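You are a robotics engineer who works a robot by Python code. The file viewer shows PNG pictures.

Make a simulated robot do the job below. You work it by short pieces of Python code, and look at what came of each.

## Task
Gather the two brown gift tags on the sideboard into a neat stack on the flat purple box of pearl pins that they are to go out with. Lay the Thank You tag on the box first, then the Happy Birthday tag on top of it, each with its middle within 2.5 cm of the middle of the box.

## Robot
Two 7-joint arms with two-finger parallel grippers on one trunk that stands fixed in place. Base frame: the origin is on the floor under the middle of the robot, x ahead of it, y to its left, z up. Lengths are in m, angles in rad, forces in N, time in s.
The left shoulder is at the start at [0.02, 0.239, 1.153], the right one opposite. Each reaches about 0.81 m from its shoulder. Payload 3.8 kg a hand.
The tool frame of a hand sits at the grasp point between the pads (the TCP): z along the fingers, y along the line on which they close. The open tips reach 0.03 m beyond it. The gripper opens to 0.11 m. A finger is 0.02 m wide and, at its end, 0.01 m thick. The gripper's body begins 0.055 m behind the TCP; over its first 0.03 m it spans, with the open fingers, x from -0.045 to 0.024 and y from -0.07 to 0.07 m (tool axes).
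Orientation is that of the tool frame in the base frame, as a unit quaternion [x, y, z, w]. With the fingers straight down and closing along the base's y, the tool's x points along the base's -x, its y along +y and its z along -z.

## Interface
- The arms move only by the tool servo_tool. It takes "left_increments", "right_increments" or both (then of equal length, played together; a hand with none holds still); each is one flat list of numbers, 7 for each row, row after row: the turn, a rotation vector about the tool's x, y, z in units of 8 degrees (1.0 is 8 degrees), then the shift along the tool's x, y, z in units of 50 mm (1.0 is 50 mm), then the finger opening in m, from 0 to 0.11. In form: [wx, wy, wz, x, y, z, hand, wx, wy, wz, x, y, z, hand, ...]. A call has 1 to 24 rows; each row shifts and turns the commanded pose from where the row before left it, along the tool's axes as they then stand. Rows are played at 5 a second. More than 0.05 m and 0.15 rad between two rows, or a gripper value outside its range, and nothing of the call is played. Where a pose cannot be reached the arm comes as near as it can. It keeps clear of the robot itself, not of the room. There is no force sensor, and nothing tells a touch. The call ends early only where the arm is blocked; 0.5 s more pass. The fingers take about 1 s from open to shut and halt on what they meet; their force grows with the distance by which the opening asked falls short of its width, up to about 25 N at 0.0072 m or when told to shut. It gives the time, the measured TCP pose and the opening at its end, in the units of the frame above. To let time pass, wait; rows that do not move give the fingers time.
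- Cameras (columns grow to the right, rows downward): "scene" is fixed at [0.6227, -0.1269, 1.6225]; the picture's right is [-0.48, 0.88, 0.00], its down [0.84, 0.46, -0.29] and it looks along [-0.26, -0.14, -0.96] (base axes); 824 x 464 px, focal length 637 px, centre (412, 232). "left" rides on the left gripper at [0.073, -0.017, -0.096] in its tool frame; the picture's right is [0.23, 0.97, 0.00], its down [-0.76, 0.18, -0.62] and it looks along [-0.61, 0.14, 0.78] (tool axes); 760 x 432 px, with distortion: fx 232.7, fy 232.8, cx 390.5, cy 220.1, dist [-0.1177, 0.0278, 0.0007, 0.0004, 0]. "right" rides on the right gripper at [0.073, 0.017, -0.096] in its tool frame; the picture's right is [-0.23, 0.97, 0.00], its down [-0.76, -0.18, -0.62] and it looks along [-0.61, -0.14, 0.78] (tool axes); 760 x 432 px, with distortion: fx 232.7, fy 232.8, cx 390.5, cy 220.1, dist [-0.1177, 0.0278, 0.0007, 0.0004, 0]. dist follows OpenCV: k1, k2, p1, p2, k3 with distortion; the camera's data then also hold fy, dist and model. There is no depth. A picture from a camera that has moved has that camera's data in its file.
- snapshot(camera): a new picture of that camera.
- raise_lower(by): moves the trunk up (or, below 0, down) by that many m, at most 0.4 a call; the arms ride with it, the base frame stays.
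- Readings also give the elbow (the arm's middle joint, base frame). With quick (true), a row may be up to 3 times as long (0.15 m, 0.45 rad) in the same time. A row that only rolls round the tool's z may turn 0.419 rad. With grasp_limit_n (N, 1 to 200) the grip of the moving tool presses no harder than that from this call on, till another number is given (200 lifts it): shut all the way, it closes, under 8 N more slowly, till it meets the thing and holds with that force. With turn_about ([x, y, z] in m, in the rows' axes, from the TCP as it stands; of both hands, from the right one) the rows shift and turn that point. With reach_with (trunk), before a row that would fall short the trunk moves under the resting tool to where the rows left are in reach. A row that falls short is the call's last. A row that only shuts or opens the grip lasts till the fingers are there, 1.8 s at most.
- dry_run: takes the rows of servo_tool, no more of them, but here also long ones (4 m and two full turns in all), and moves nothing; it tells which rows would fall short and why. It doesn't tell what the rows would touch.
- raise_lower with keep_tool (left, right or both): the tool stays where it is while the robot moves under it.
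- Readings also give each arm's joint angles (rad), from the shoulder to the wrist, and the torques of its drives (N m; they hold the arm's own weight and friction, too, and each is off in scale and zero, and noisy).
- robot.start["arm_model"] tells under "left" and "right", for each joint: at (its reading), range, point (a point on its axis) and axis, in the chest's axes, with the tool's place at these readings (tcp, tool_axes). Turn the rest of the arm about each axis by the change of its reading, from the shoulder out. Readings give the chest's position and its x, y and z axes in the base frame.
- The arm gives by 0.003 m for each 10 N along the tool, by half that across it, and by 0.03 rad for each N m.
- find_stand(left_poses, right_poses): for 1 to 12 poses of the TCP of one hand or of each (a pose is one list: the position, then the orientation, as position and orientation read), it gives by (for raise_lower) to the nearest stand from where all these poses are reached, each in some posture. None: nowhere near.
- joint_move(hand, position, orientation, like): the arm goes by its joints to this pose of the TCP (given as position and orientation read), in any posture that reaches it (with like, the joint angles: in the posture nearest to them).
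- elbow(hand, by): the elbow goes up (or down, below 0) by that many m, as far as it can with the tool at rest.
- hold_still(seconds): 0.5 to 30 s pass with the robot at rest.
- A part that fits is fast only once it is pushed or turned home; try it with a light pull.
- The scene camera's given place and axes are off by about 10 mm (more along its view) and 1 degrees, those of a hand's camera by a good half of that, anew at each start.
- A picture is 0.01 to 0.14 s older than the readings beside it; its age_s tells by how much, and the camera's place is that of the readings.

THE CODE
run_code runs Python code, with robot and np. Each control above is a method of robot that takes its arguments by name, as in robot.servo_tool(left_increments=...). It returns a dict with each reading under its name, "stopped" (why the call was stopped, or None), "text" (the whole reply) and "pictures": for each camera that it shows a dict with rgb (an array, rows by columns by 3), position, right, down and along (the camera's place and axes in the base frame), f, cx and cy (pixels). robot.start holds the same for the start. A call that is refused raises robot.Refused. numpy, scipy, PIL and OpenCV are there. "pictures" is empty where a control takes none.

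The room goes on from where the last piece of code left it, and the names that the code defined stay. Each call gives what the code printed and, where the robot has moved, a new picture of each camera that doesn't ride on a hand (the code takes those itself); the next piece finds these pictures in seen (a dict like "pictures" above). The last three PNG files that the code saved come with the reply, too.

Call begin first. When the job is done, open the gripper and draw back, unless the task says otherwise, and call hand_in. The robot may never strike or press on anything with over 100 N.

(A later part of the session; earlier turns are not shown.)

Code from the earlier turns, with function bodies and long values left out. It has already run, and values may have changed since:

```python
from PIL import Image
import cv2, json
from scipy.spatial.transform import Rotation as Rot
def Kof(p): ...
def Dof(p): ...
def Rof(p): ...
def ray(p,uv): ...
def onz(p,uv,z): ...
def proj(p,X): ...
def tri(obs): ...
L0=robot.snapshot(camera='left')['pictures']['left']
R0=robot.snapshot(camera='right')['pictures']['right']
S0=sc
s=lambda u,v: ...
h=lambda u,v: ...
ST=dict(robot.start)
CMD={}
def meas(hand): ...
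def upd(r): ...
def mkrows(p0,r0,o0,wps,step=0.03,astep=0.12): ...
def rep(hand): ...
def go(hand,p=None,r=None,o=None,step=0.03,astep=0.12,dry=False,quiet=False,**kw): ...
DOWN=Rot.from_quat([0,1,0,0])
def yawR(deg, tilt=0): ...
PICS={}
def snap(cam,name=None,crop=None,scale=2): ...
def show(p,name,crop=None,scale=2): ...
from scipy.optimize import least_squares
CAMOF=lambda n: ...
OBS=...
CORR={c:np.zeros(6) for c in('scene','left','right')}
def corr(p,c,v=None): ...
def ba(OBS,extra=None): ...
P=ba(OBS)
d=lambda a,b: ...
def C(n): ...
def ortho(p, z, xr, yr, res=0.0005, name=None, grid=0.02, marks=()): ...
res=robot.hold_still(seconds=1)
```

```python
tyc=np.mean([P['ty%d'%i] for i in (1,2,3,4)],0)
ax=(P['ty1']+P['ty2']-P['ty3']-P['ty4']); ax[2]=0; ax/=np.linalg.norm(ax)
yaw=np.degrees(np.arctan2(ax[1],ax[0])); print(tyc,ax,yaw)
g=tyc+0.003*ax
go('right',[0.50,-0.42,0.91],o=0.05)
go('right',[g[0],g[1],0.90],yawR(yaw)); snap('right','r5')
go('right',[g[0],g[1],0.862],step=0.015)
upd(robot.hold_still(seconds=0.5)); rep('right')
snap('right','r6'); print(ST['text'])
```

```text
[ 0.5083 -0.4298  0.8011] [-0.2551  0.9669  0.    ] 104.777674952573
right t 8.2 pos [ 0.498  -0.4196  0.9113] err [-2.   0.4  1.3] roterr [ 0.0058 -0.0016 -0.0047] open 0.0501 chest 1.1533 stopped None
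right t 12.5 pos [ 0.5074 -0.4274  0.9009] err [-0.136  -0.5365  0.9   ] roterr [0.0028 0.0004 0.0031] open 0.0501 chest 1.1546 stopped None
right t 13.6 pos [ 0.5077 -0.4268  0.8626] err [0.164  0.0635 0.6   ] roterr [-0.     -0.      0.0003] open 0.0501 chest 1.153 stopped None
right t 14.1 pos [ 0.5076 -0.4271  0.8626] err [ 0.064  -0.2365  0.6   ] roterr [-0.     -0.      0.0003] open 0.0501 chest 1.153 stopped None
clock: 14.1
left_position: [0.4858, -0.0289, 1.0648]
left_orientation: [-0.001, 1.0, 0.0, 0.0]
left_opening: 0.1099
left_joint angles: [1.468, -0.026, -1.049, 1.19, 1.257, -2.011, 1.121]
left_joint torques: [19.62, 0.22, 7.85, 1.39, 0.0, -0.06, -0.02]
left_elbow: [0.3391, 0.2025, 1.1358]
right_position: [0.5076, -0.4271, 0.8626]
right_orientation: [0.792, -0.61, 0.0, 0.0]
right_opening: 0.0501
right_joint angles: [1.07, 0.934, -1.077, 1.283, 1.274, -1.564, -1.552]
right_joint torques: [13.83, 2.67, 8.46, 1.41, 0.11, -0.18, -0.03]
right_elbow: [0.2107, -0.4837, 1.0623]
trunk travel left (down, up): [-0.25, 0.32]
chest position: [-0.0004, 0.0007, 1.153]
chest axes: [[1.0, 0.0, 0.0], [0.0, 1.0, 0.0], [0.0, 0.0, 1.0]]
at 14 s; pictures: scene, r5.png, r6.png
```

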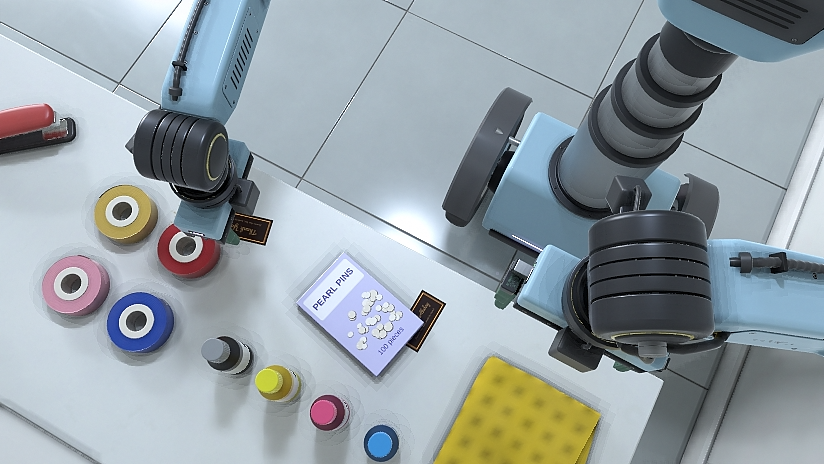

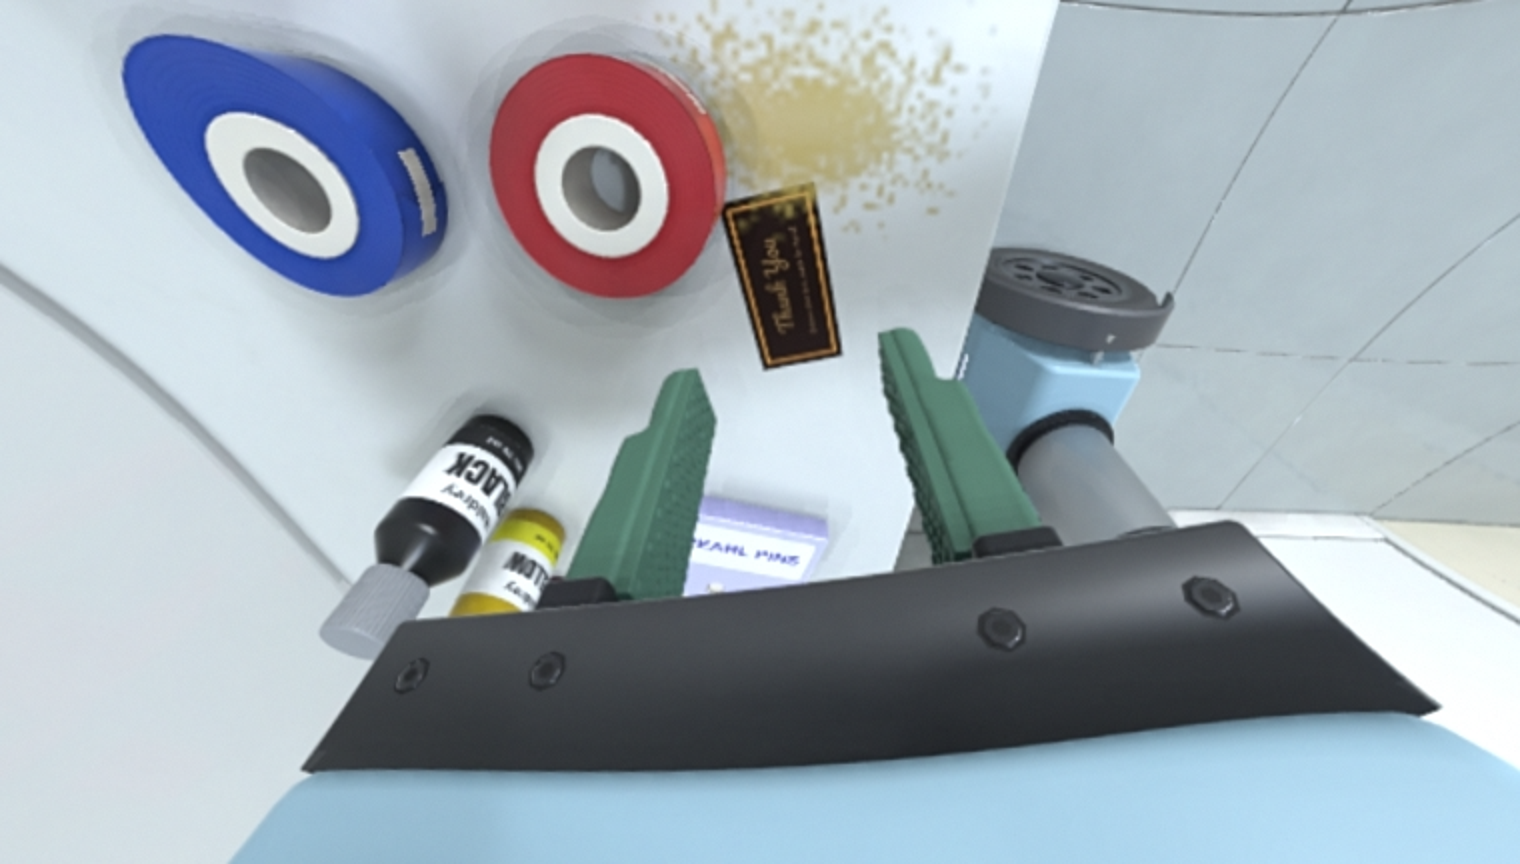

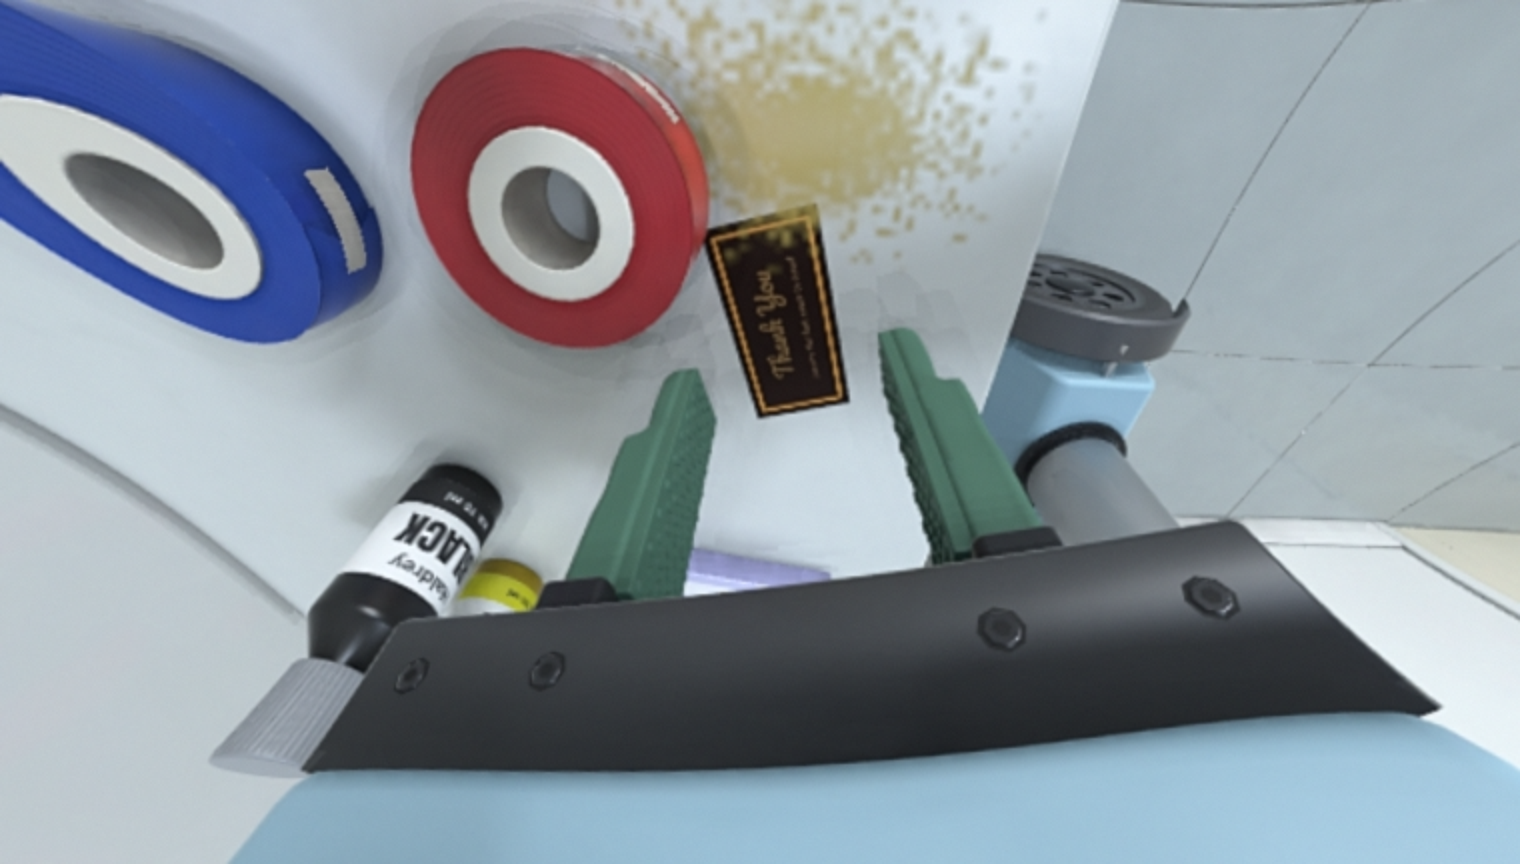

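```python
OBS['ty1'].update(r5=h(843,355),r6=h(850,402)); OBS['ty2'].update(r5=h(763,370),r6=h(758,418))
OBS['ty3'].update(r5=h(721,204),r6=h(704,231)); OBS['ty4'].update(r5=h(815,182),r6=h(817,204))
def flat(X,cv):
    z=[X[k][2] for k in X if k[:2]=='ty']+[X['hb1'][2],X['hb2'][2],X['hb3'][2]]
    return list((np.array(z)-np.mean(z))/0.0004)
P=ba(OBS,flat)
for k,v in P.items(): print(k,v)
def tips(n,o=None):
    p=PICS[n]; t,R=p['tcp']; o=p['opening'] if o is None else o
    return np.array([t+R.apply([sx*0.01,sy*o/2,0.03]) for sy in(-1,1) for sx in(1,-1)])
def overlay(n,pts,crop,scale,name):
    p=C(n); im=np.array(Image.fromarray(p['rgb']).crop(crop).resize(((crop[2]-crop[0])*scale,(crop[3]-crop[1])*scale),Image.BICUBIC))
    for uv in proj(p,pts):
        cv2.drawMarker(im,(int((uv[0]+.5-crop[0])*scale),int((uv[1]+.5-crop[1])*scale)),(255,0,255),cv2.MARKER_CROSS,12,1)
    Image.fromarray(im).save(name+'.png')
overlay('r6',np.r_[tips('r6'),[P['ty%d'%i] for i in(1,2,3,4)]],(300,90,500,240),7,'ov')
```

```text
rms 0.8740302940556093 {'scene': array([ 0.0106, -0.0006, -0.0032, -0.0196,  0.0067,  0.0032]), 'left': array([ 0.0052,  0.0033, -0.0032,  0.0027,  0.003 ,  0.0003]), 'right': array([-0.0037, -0.0028,  0.0092, -0.0036,  0.0029, -0.0112])}
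box1 [ 0.4785 -0.2892  0.813 ]
box2 [ 0.5654 -0.3094  0.815 ]
box3 [ 0.5973 -0.1738  0.817 ]
box4 [ 0.5107 -0.1531  0.8148]
ty1 [ 0.4829 -0.3983  0.7995]
ty2 [ 0.518  -0.3892  0.7996]
ty3 [ 0.5361 -0.46    0.7994]
ty4 [ 0.5013 -0.4691  0.7991]
hb1 [ 0.4716 -0.1763  0.7994]
hb2 [ 0.4729 -0.1394  0.7996]
hb3 [ 0.5468 -0.1435  0.7996]
at 14 s; pictures: ov.png
```

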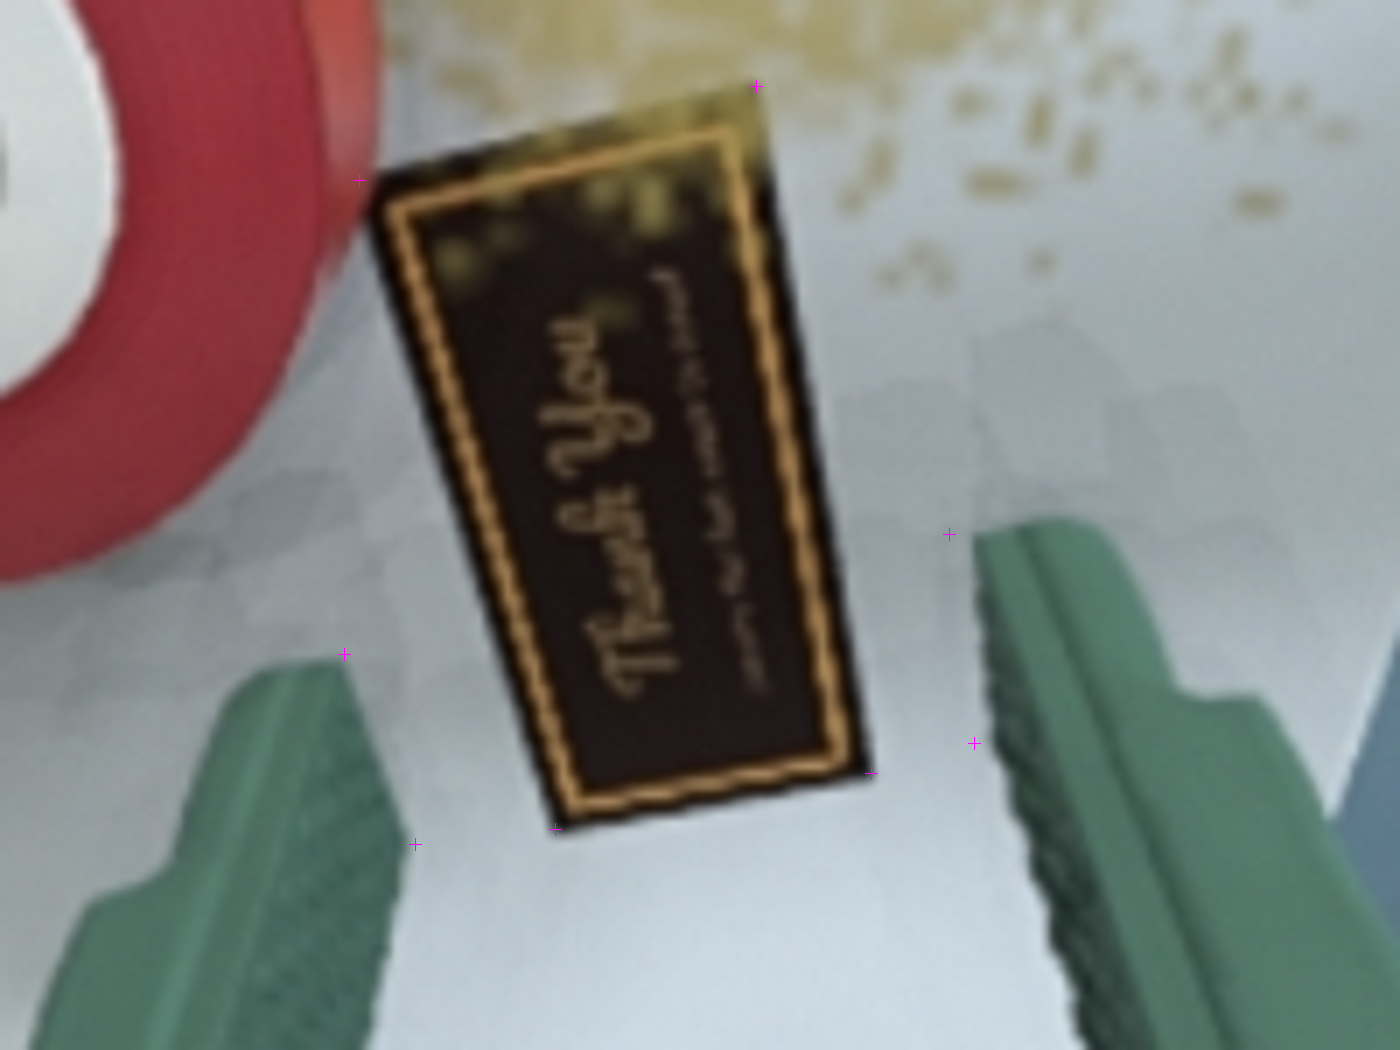

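```python
tyc=np.mean([P['ty%d'%i] for i in (1,2,3,4)],0); g=tyc+0.002*ax; print(g)
go('right',[g[0],g[1],0.838],step=0.01)
def probe(hand,zs):
    for z in zs:
        p=CMD[hand][0].copy(); p[2]=z
        go(hand,p,quiet=True)
        pm,rm=meas(hand)
        print('%.4f'%z,'meas',pm,'dz %.1f'%((pm[2]-z)*1000),'rot',(rm*CMD[hand][1].inv()).as_rotvec(),'tq',ST[hand+'_joint torques'],'chest',ST['chest position'][2])
probe('right',[0.836,0.835,0.834,0.833,0.832,0.831,0.830])
snap('right','r7',(280,90,520,290),5);
```

```text
[ 0.5091 -0.4272  0.7994]
right t 14.9 pos [ 0.5092 -0.4275  0.8382] err [ 0.1212 -0.2728  0.2   ] roterr [0.0012 0.0016 0.0003] open 0.0501 chest 1.153 stopped None
0.8360 meas [ 0.5096 -0.4274  0.8373] dz 1.3 rot [-0.     -0.      0.0003] tq [13.61, 2.93, 8.21, 1.11, 0.06, -0.12, -0.09] chest 1.153
0.8350 meas [ 0.5084 -0.4276  0.8347] dz -0.3 rot [-0.     -0.      0.0003] tq [13.62, 3.05, 8.24, 1.24, 0.05, -0.11, -0.05] chest 1.153
0.8340 meas [ 0.5095 -0.4286  0.8336] dz -0.4 rot [-0.     -0.      0.0003] tq [13.67, 3.12, 8.21, 1.22, 0.07, -0.12, -0.05] chest 1.153
0.8330 meas [ 0.5089 -0.4267  0.8334] dz 0.4 rot [-0.     -0.      0.0003] tq [13.74, 3.12, 8.11, 1.3, 0.1, -0.14, -0.06] chest 1.153
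0.8320 meas [ 0.508  -0.4275  0.8316] dz -0.4 rot [-0.     -0.      0.0003] tq [13.62, 2.99, 8.05, 1.33, 0.08, -0.12, -0.05] chest 1.153
0.8310 meas [ 0.5099 -0.4269  0.8309] dz -0.1 rot [-0.     -0.      0.0003] tq [13.67, 2.9, 8.13, 1.35, 0.05, -0.12, -0.06] chest 1.153
0.8300 meas [ 0.509  -0.4282  0.8293] dz -0.7 rot [-0.     -0.      0.0003] tq [13.33, 2.79, 7.86, 1.18, 0.04, -0.08, -0.06] chest 1.153
at 18 s; pictures: scene, r7.png
```

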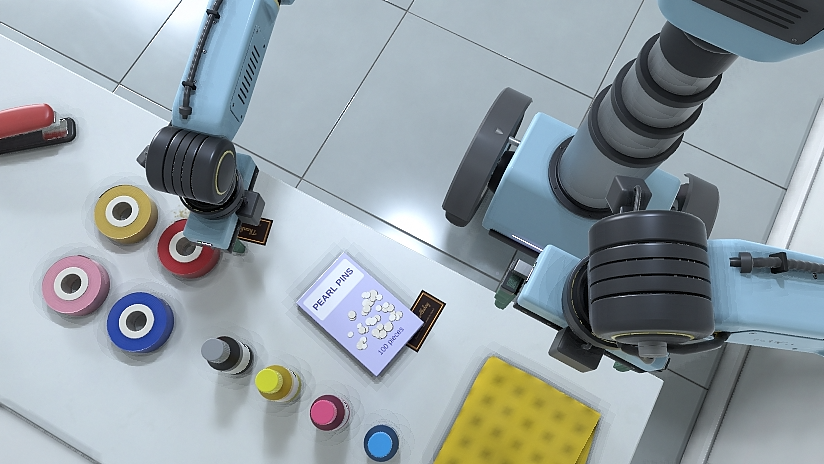

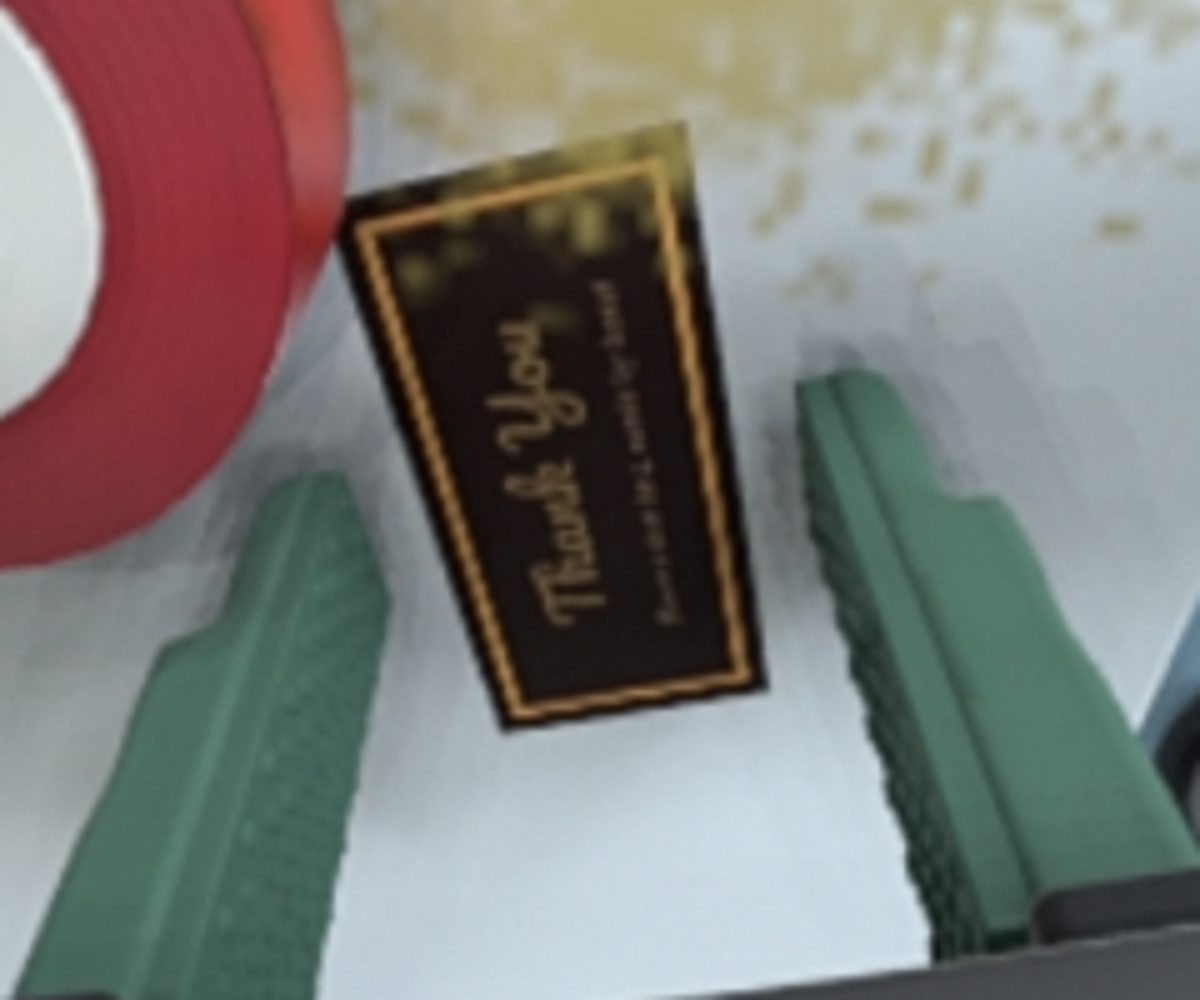

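```python
probe('right',[0.8295,0.829,0.8285,0.828])
snap('right','r8',(280,90,520,290),5);
```

```text
0.8295 meas [ 0.509  -0.4282  0.8293] dz -0.2 rot [-0.     -0.      0.0003] tq [13.4, 3.38, 7.79, 1.67, 0.15, -0.16, 0.01] chest 1.153
0.8290 meas [ 0.5088 -0.4282  0.8293] dz 0.3 rot [-0.     -0.      0.0003] tq [12.24, 3.98, 7.58, 1.31, 0.13, -0.34, 0.02] chest 1.153
0.8285 meas [ 0.5086 -0.4282  0.8293] dz 0.8 rot [-0.     -0.      0.0003] tq [12.44, 3.48, 6.86, 0.79, 0.06, -0.57, -0.04] chest 1.153
0.8280 meas [ 0.5093 -0.4275  0.8304] dz 2.4 rot [-0.     -0.      0.0003] tq [11.72, 3.34, 6.79, 1.4, 0.12, -0.12, 0.01] chest 1.153
at 20 s; pictures: scene, r8.png
```

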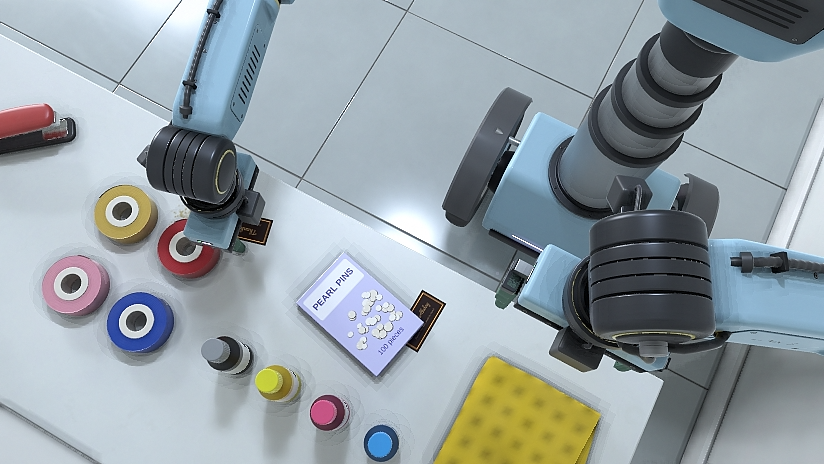

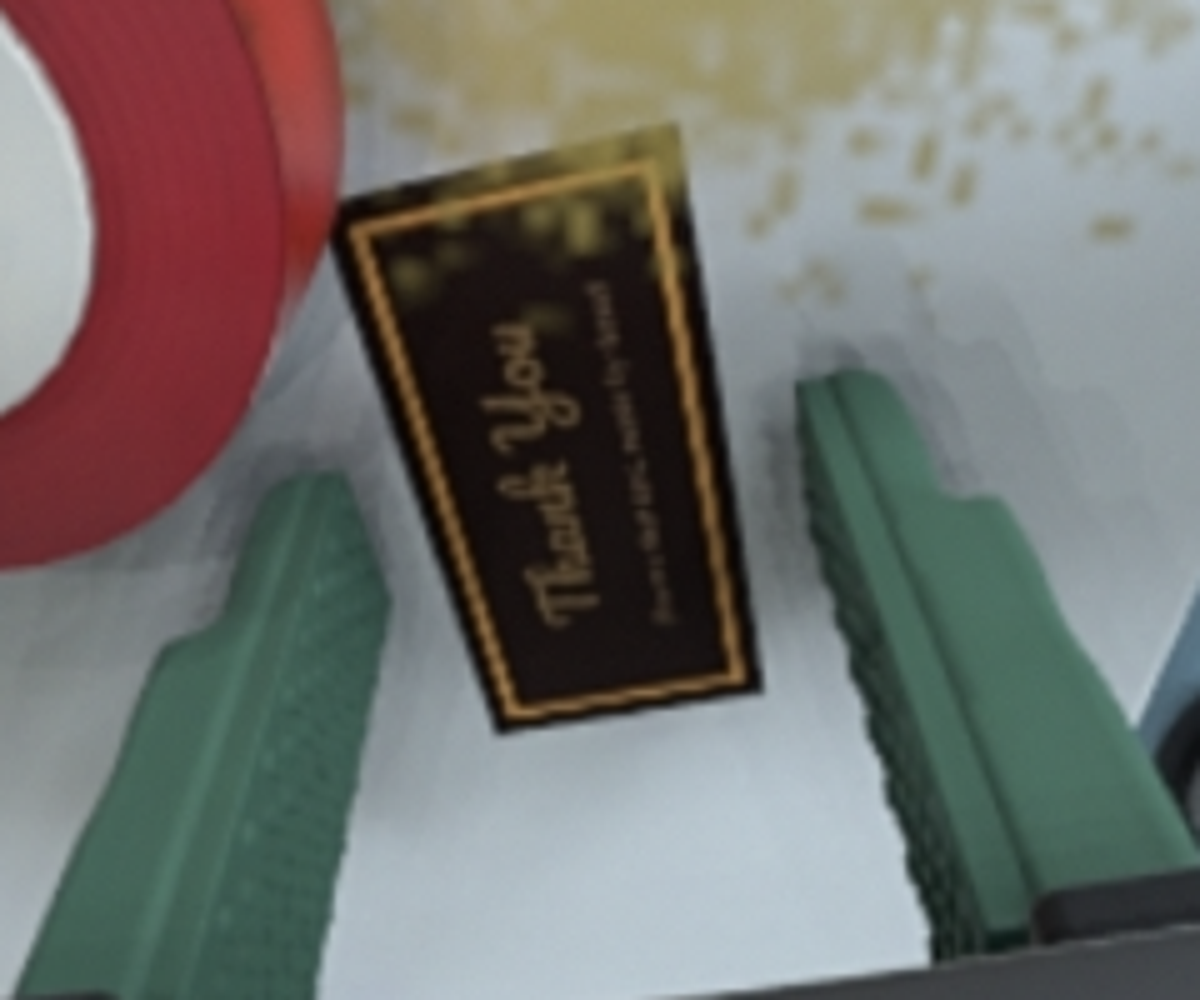

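```python
probe('right',[0.8288])
def grip(hand,os,**kw):
    rows=[]
    for o in os: rows+=[0,0,0,0,0,0,float(o)]
    res=robot.servo_tool(**{hand+'_increments':rows},**kw); upd(res); CMD[hand][2]=float(os[-1])
    print('cmd',os[-1],'open',ST[hand+'_opening'],'tq',ST[hand+'_joint torques'],'pos',meas(hand)[0],res['stopped'])
grip('right',[0.046,0.0425,0.039,0.039])
snap('right','r9',(280,90,520,290),5)
grip('right',[0.0345,0.0345])
snap('right','r10',(280,90,520,290),5);
```

```text
0.8288 meas [ 0.5093 -0.4275  0.8304] dz 1.6 rot [-0.     -0.      0.0003] tq [12.67, 3.59, 7.38, 1.46, 0.16, -0.36, 0.0] chest 1.153
cmd 0.039 open 0.0391 tq [12.4, 3.17, 7.15, 1.15, 0.1, -0.24, -0.03] pos [ 0.5091 -0.4275  0.8304] None
cmd 0.0345 open 0.0364 tq [12.47, 3.42, 7.27, 1.05, 0.09, -0.2, -0.03] pos [ 0.5089 -0.4275  0.8304] None
at 22 s; pictures: scene, r9.png, r10.png
```

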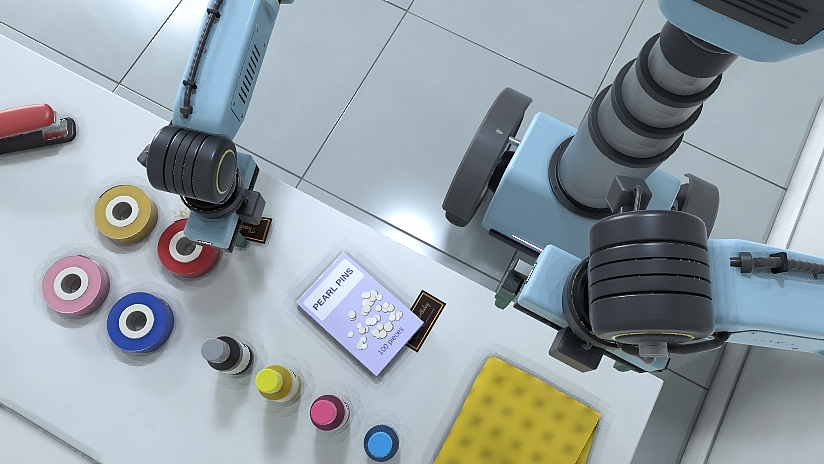

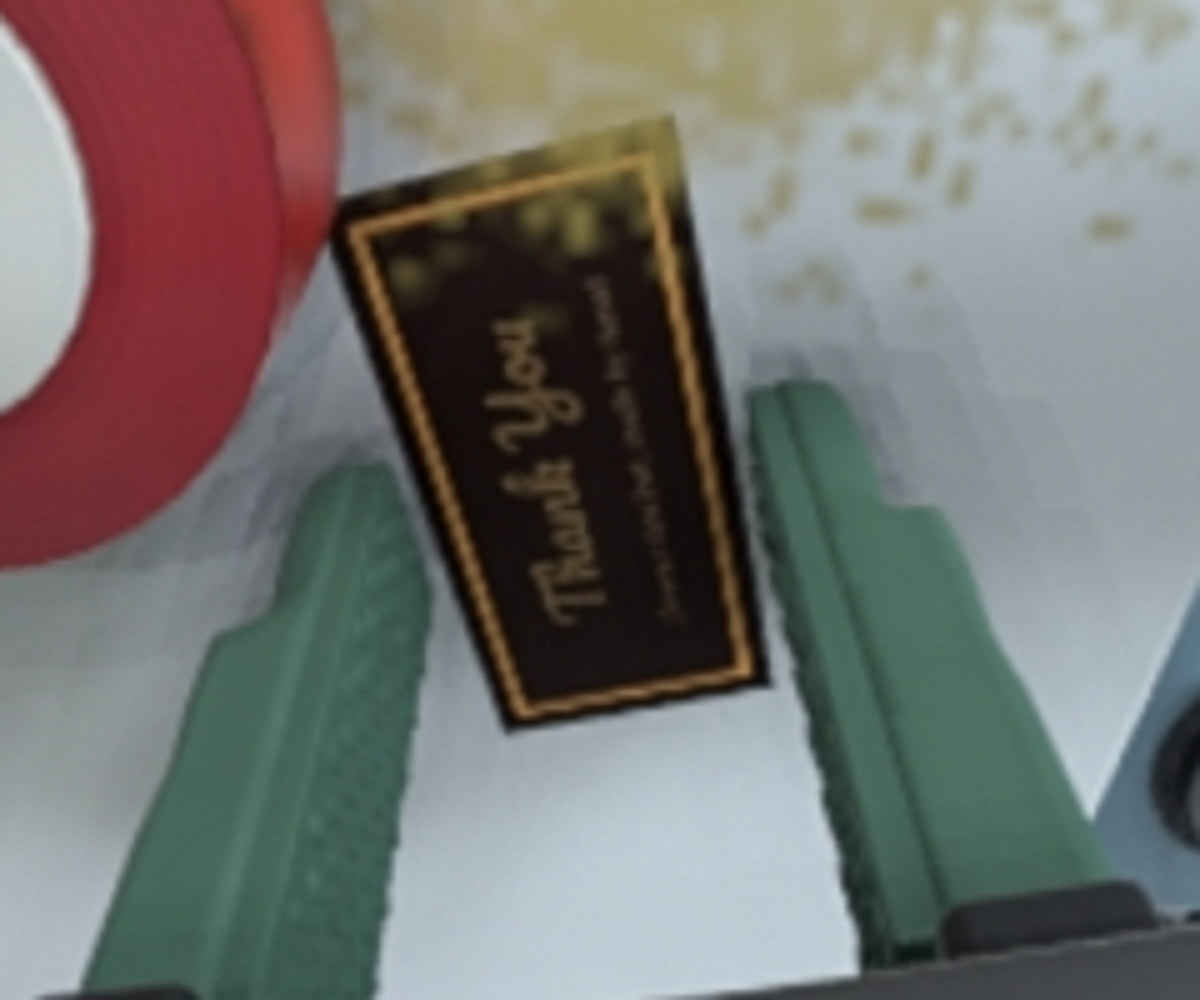

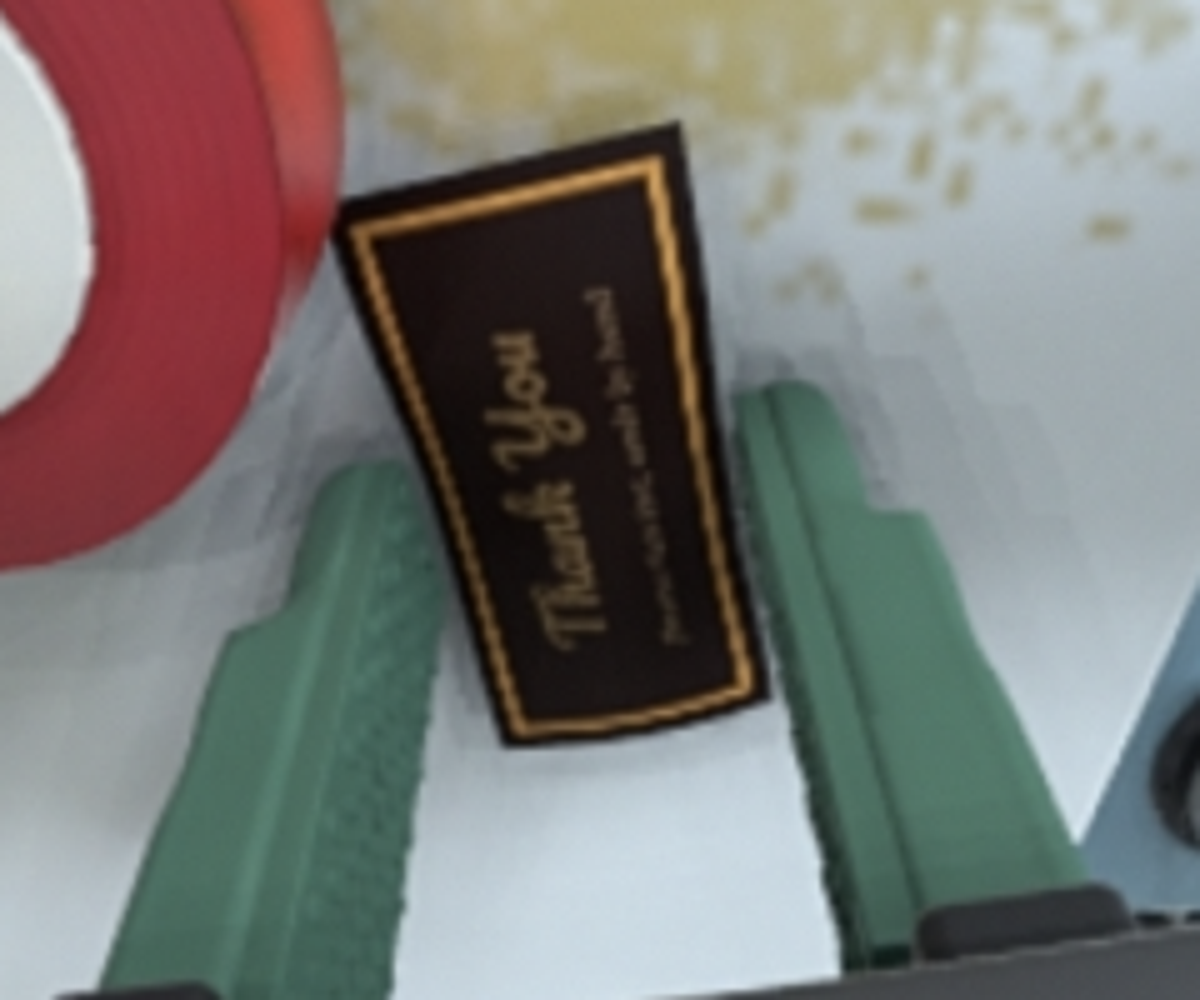

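```python
p=CMD['right'][0].copy()
go('right',[p[0],p[1],0.832],step=0.001)
go('right',[p[0],p[1],0.838],step=0.002)
snap('right','r11',(280,90,520,290),5);
```

```text
right t 22.9 pos [ 0.5076 -0.428   0.8295] err [-1.4788 -0.7728 -2.5   ] roterr [-0.     -0.      0.0003] open 0.0362 chest 1.153 stopped None
right t 23.9 pos [ 0.5077 -0.4276  0.8382] err [-1.3788 -0.3728  0.2   ] roterr [-0.     -0.      0.0003] open 0.0362 chest 1.153 stopped None
at 24 s; pictures: scene, r11.png
```

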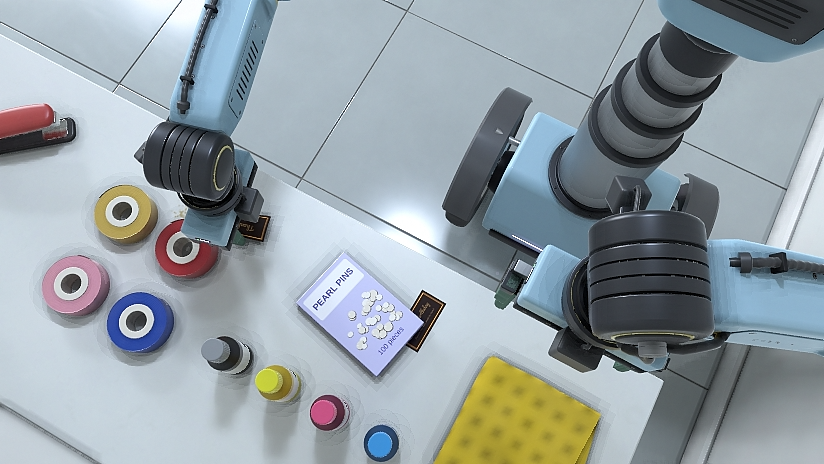

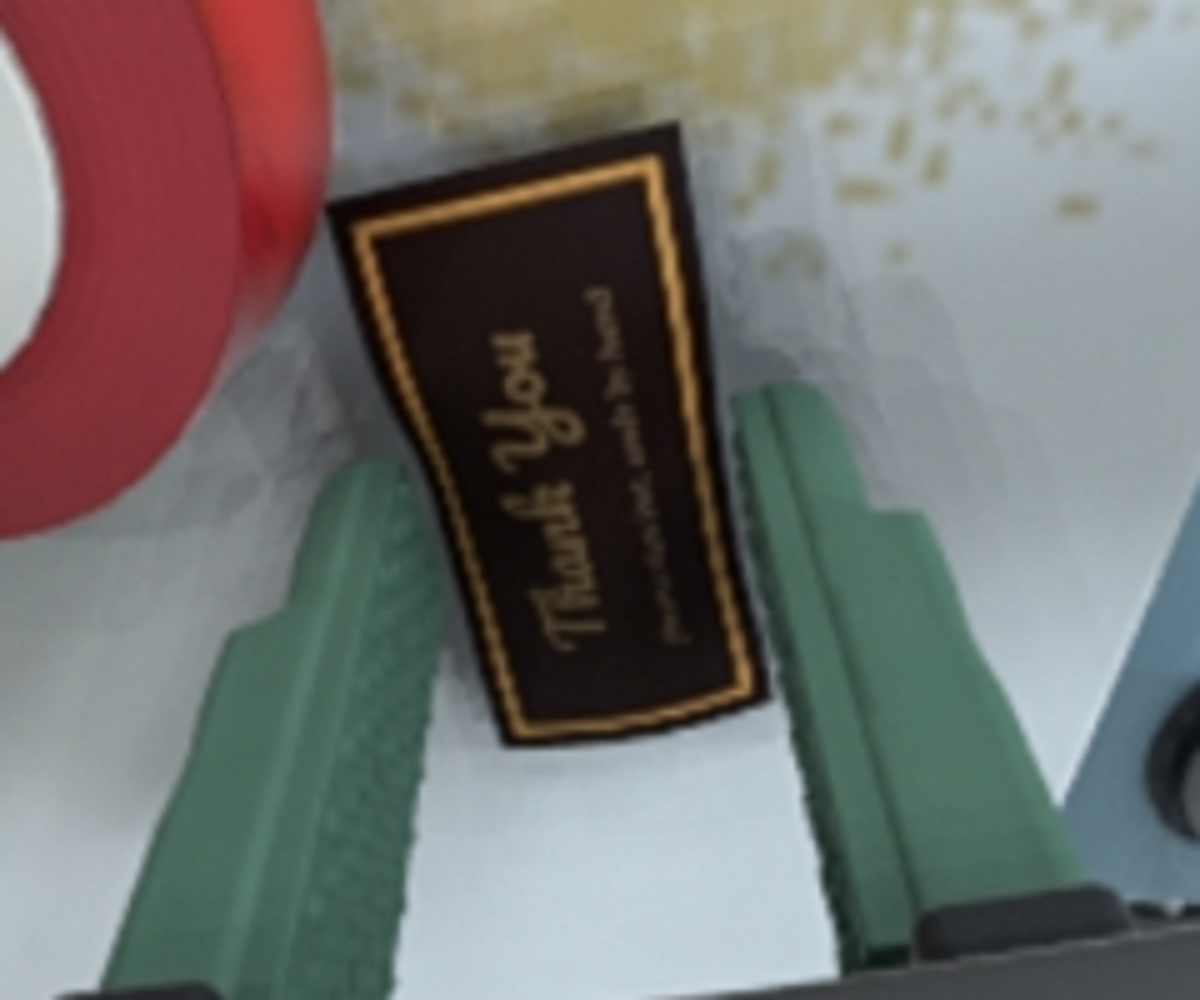

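```python
bc=np.mean([P['box%d'%i] for i in (1,2,3,4)],0)
bx=P['box4']+P['box3']-P['box1']-P['box2']; bx[2]=0; bx/=np.linalg.norm(bx); byaw=np.degrees(np.arctan2(bx[1],bx[0])); print(bc,byaw)
go('right',[0.503,-0.415,0.842],step=0.004)
go('right',[0.503,-0.40,0.862],step=0.006)
snap('right','r12')
t=bc+0.002*bx
go('right',[t[0],t[1],0.862],yawR(byaw),step=0.009,astep=0.04)
upd(robot.hold_still(seconds=0.5))
snap('right','r13');
```

```text
[ 0.538  -0.2314  0.815 ] 76.71590877122199
right t 25.0 pos [ 0.5042 -0.4161  0.8425] err [ 1.2 -1.1  0.5] roterr [-0.     -0.      0.0003] open 0.0362 chest 1.153 stopped None
right t 26.4 pos [ 0.5036 -0.4021  0.8609] err [ 0.6 -2.1 -1.1] roterr [-0.     -0.      0.0003] open 0.0362 chest 1.153 stopped None
right t 30.8 pos [ 0.5383 -0.2297  0.8621] err [-0.1445 -0.272   0.1   ] roterr [-0.0025  0.0031  0.0009] open 0.036 chest 1.1535 stopped None
at 31 s; pictures: scene, r12.png, r13.png
```

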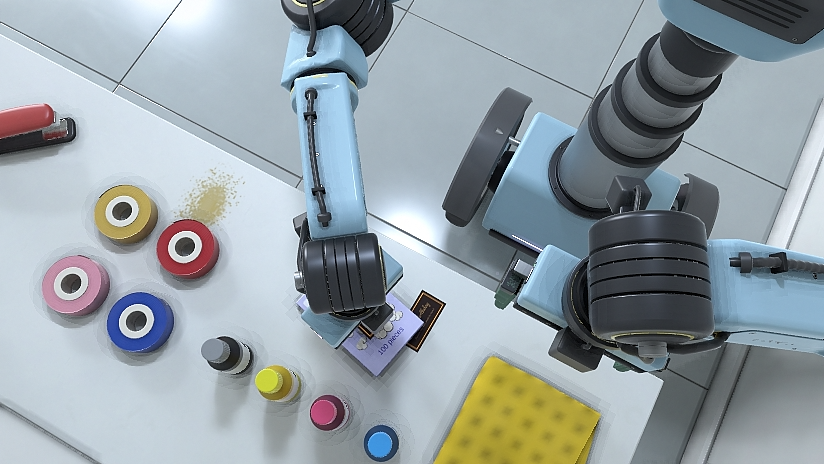

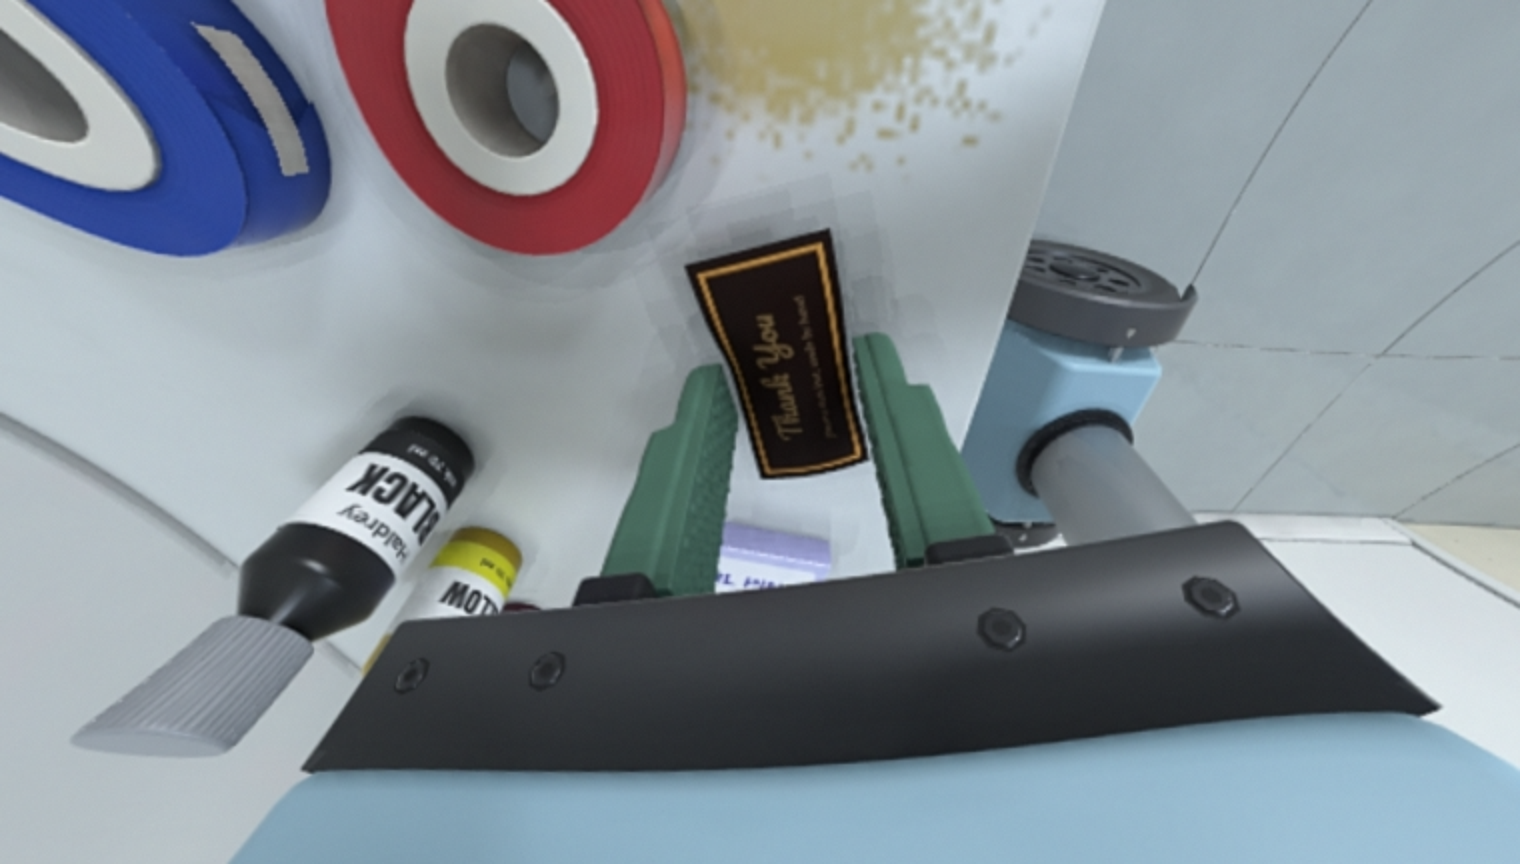

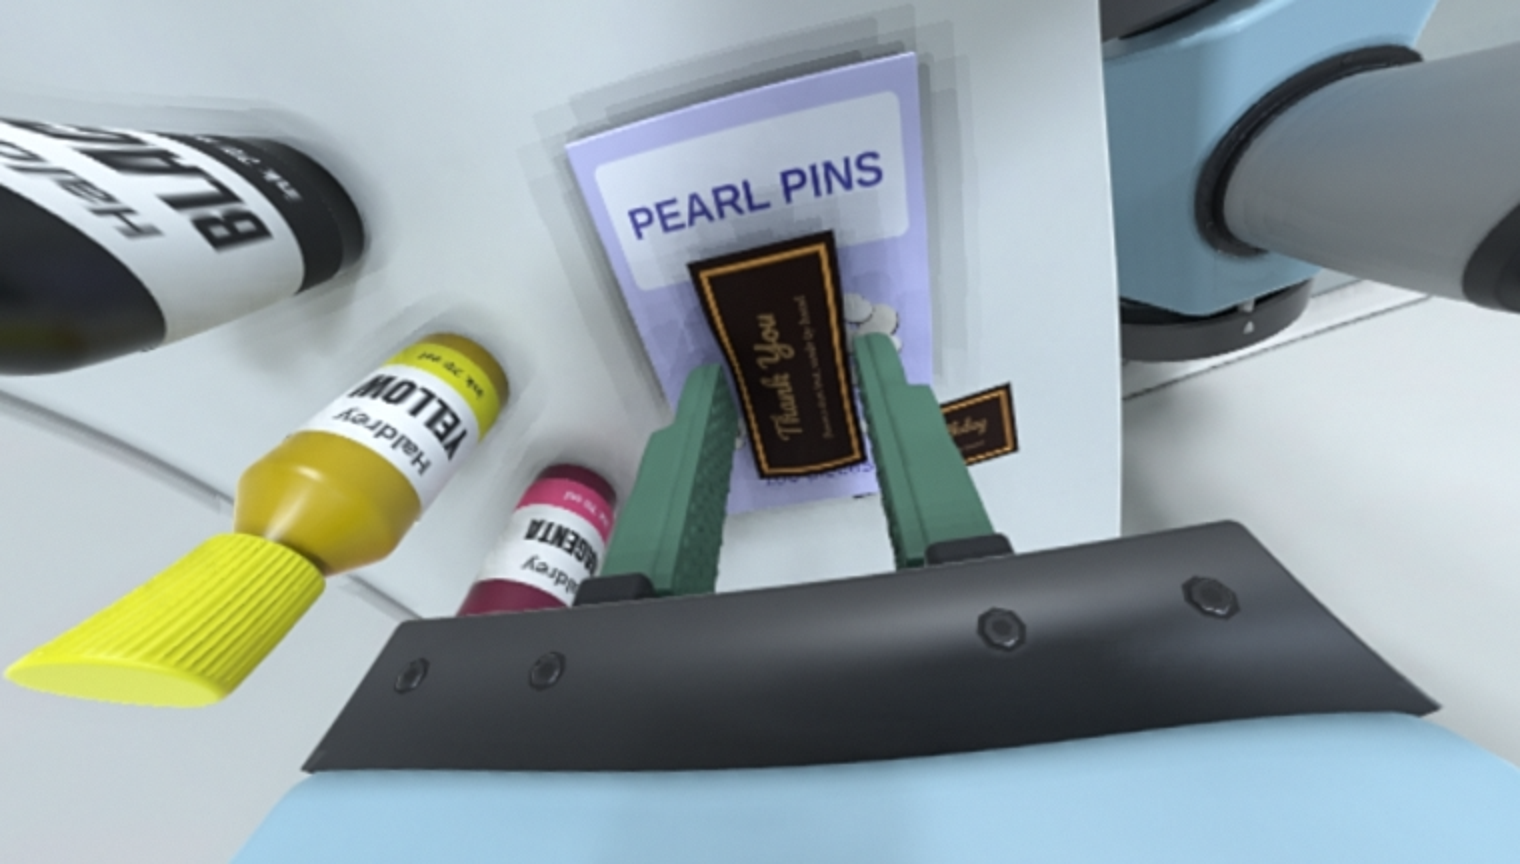

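```python
print(onz(C('r13'),h(916,52),0.815),onz(C('r13'),h(566,146),0.815))
go('right',[t[0],t[1],0.850],step=0.004)
probe('right',[0.849,0.848,0.847,0.846,0.8453])
snap('right','r14',(240,0,540,290),4);
```

```text
[ 0.4778 -0.2893  0.815 ] [ 0.5642 -0.3094  0.815 ]
right t 32.3 pos [ 0.5395 -0.2312  0.8497] err [ 1.0555 -1.772  -0.3   ] roterr [-0.0025  0.0031  0.0009] open 0.036 chest 1.1535 stopped None
0.8490 meas [ 0.5393 -0.2291  0.8485] dz -0.5 rot [-0.0025  0.0031  0.0009] tq [16.04, 0.51, 7.88, 1.85, 0.07, -0.13, -0.06] chest 1.1535
0.8480 meas [ 0.5387 -0.23    0.8472] dz -0.8 rot [-0.0025  0.0031  0.0009] tq [15.95, 0.47, 7.8, 2.01, 0.06, -0.12, -0.05] chest 1.1535
0.8470 meas [ 0.5404 -0.2304  0.8454] dz -1.6 rot [-0.0025  0.0031  0.0009] tq [15.89, 0.63, 7.97, 1.93, 0.09, -0.11, -0.06] chest 1.1535
0.8460 meas [ 0.5386 -0.23    0.8464] dz 0.4 rot [-0.0012  0.0016  0.0009] tq [15.19, 1.08, 7.45, 2.23, 0.16, -0.25, 0.01] chest 1.1535
0.8453 meas [ 0.5381 -0.2296  0.8463] dz 1.0 rot [-0.0025  0.0031  0.0009] tq [14.69, 0.2, 7.03, 2.26, 0.19, -0.17, 0.02] chest 1.1535
at 35 s; pictures: scene, r14.png
```

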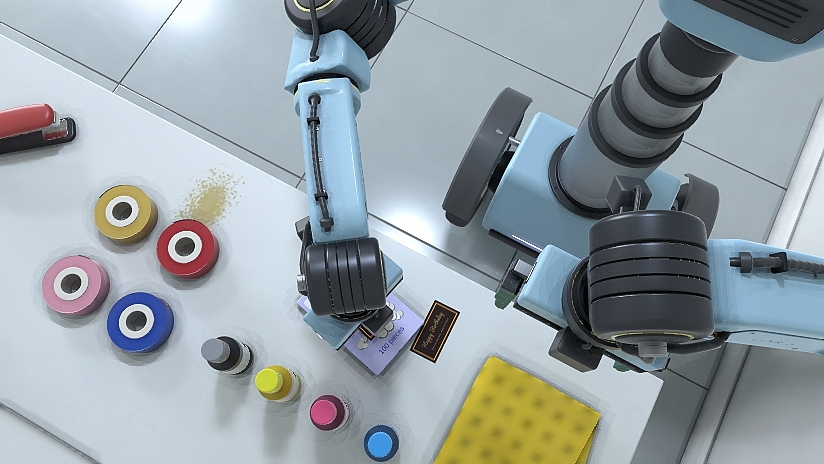

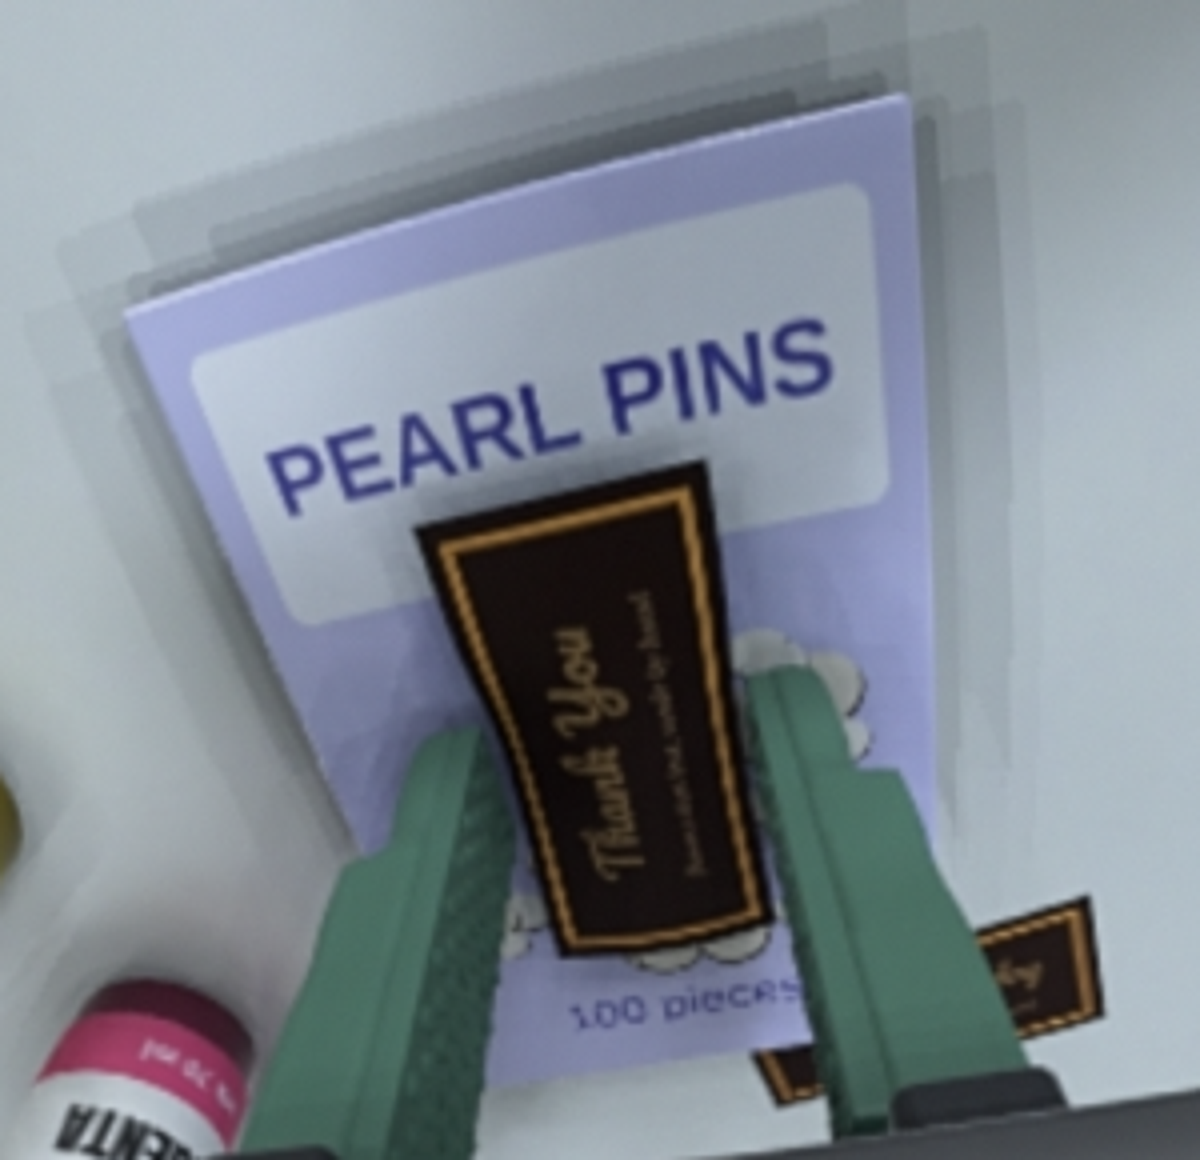

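```python
probe('right',[0.8465])
grip('right',[0.038,0.041,0.044,0.047])
snap('right','r15',(240,0,540,290),4)
go('right',[t[0],t[1],0.858],step=0.004)
go('right',[t[0],t[1],0.89],step=0.015)
snap('right','r16');
```

```text
0.8465 meas [ 0.5376 -0.2298  0.845 ] dz -1.5 rot [-0.0025  0.0031  0.0009] tq [15.54, 1.0, 7.77, 2.25, 0.23, -0.29, 0.02] chest 1.1535
cmd 0.047 open 0.047 tq [16.48, 1.22, 8.05, 1.78, 0.08, -0.13, -0.1] pos [ 0.5378 -0.2303  0.845 ] None
right t 37.8 pos [ 0.5376 -0.2308  0.8582] err [-0.8445 -1.372   0.2   ] roterr [-0.0025  0.0031  0.0009] open 0.047 chest 1.1535 stopped None
right t 38.7 pos [ 0.539  -0.2305  0.8899] err [ 0.5555 -1.072  -0.1   ] roterr [-0.0025  0.0031  0.0009] open 0.047 chest 1.1535 stopped None
at 39 s; pictures: scene, r15.png, r16.png
```

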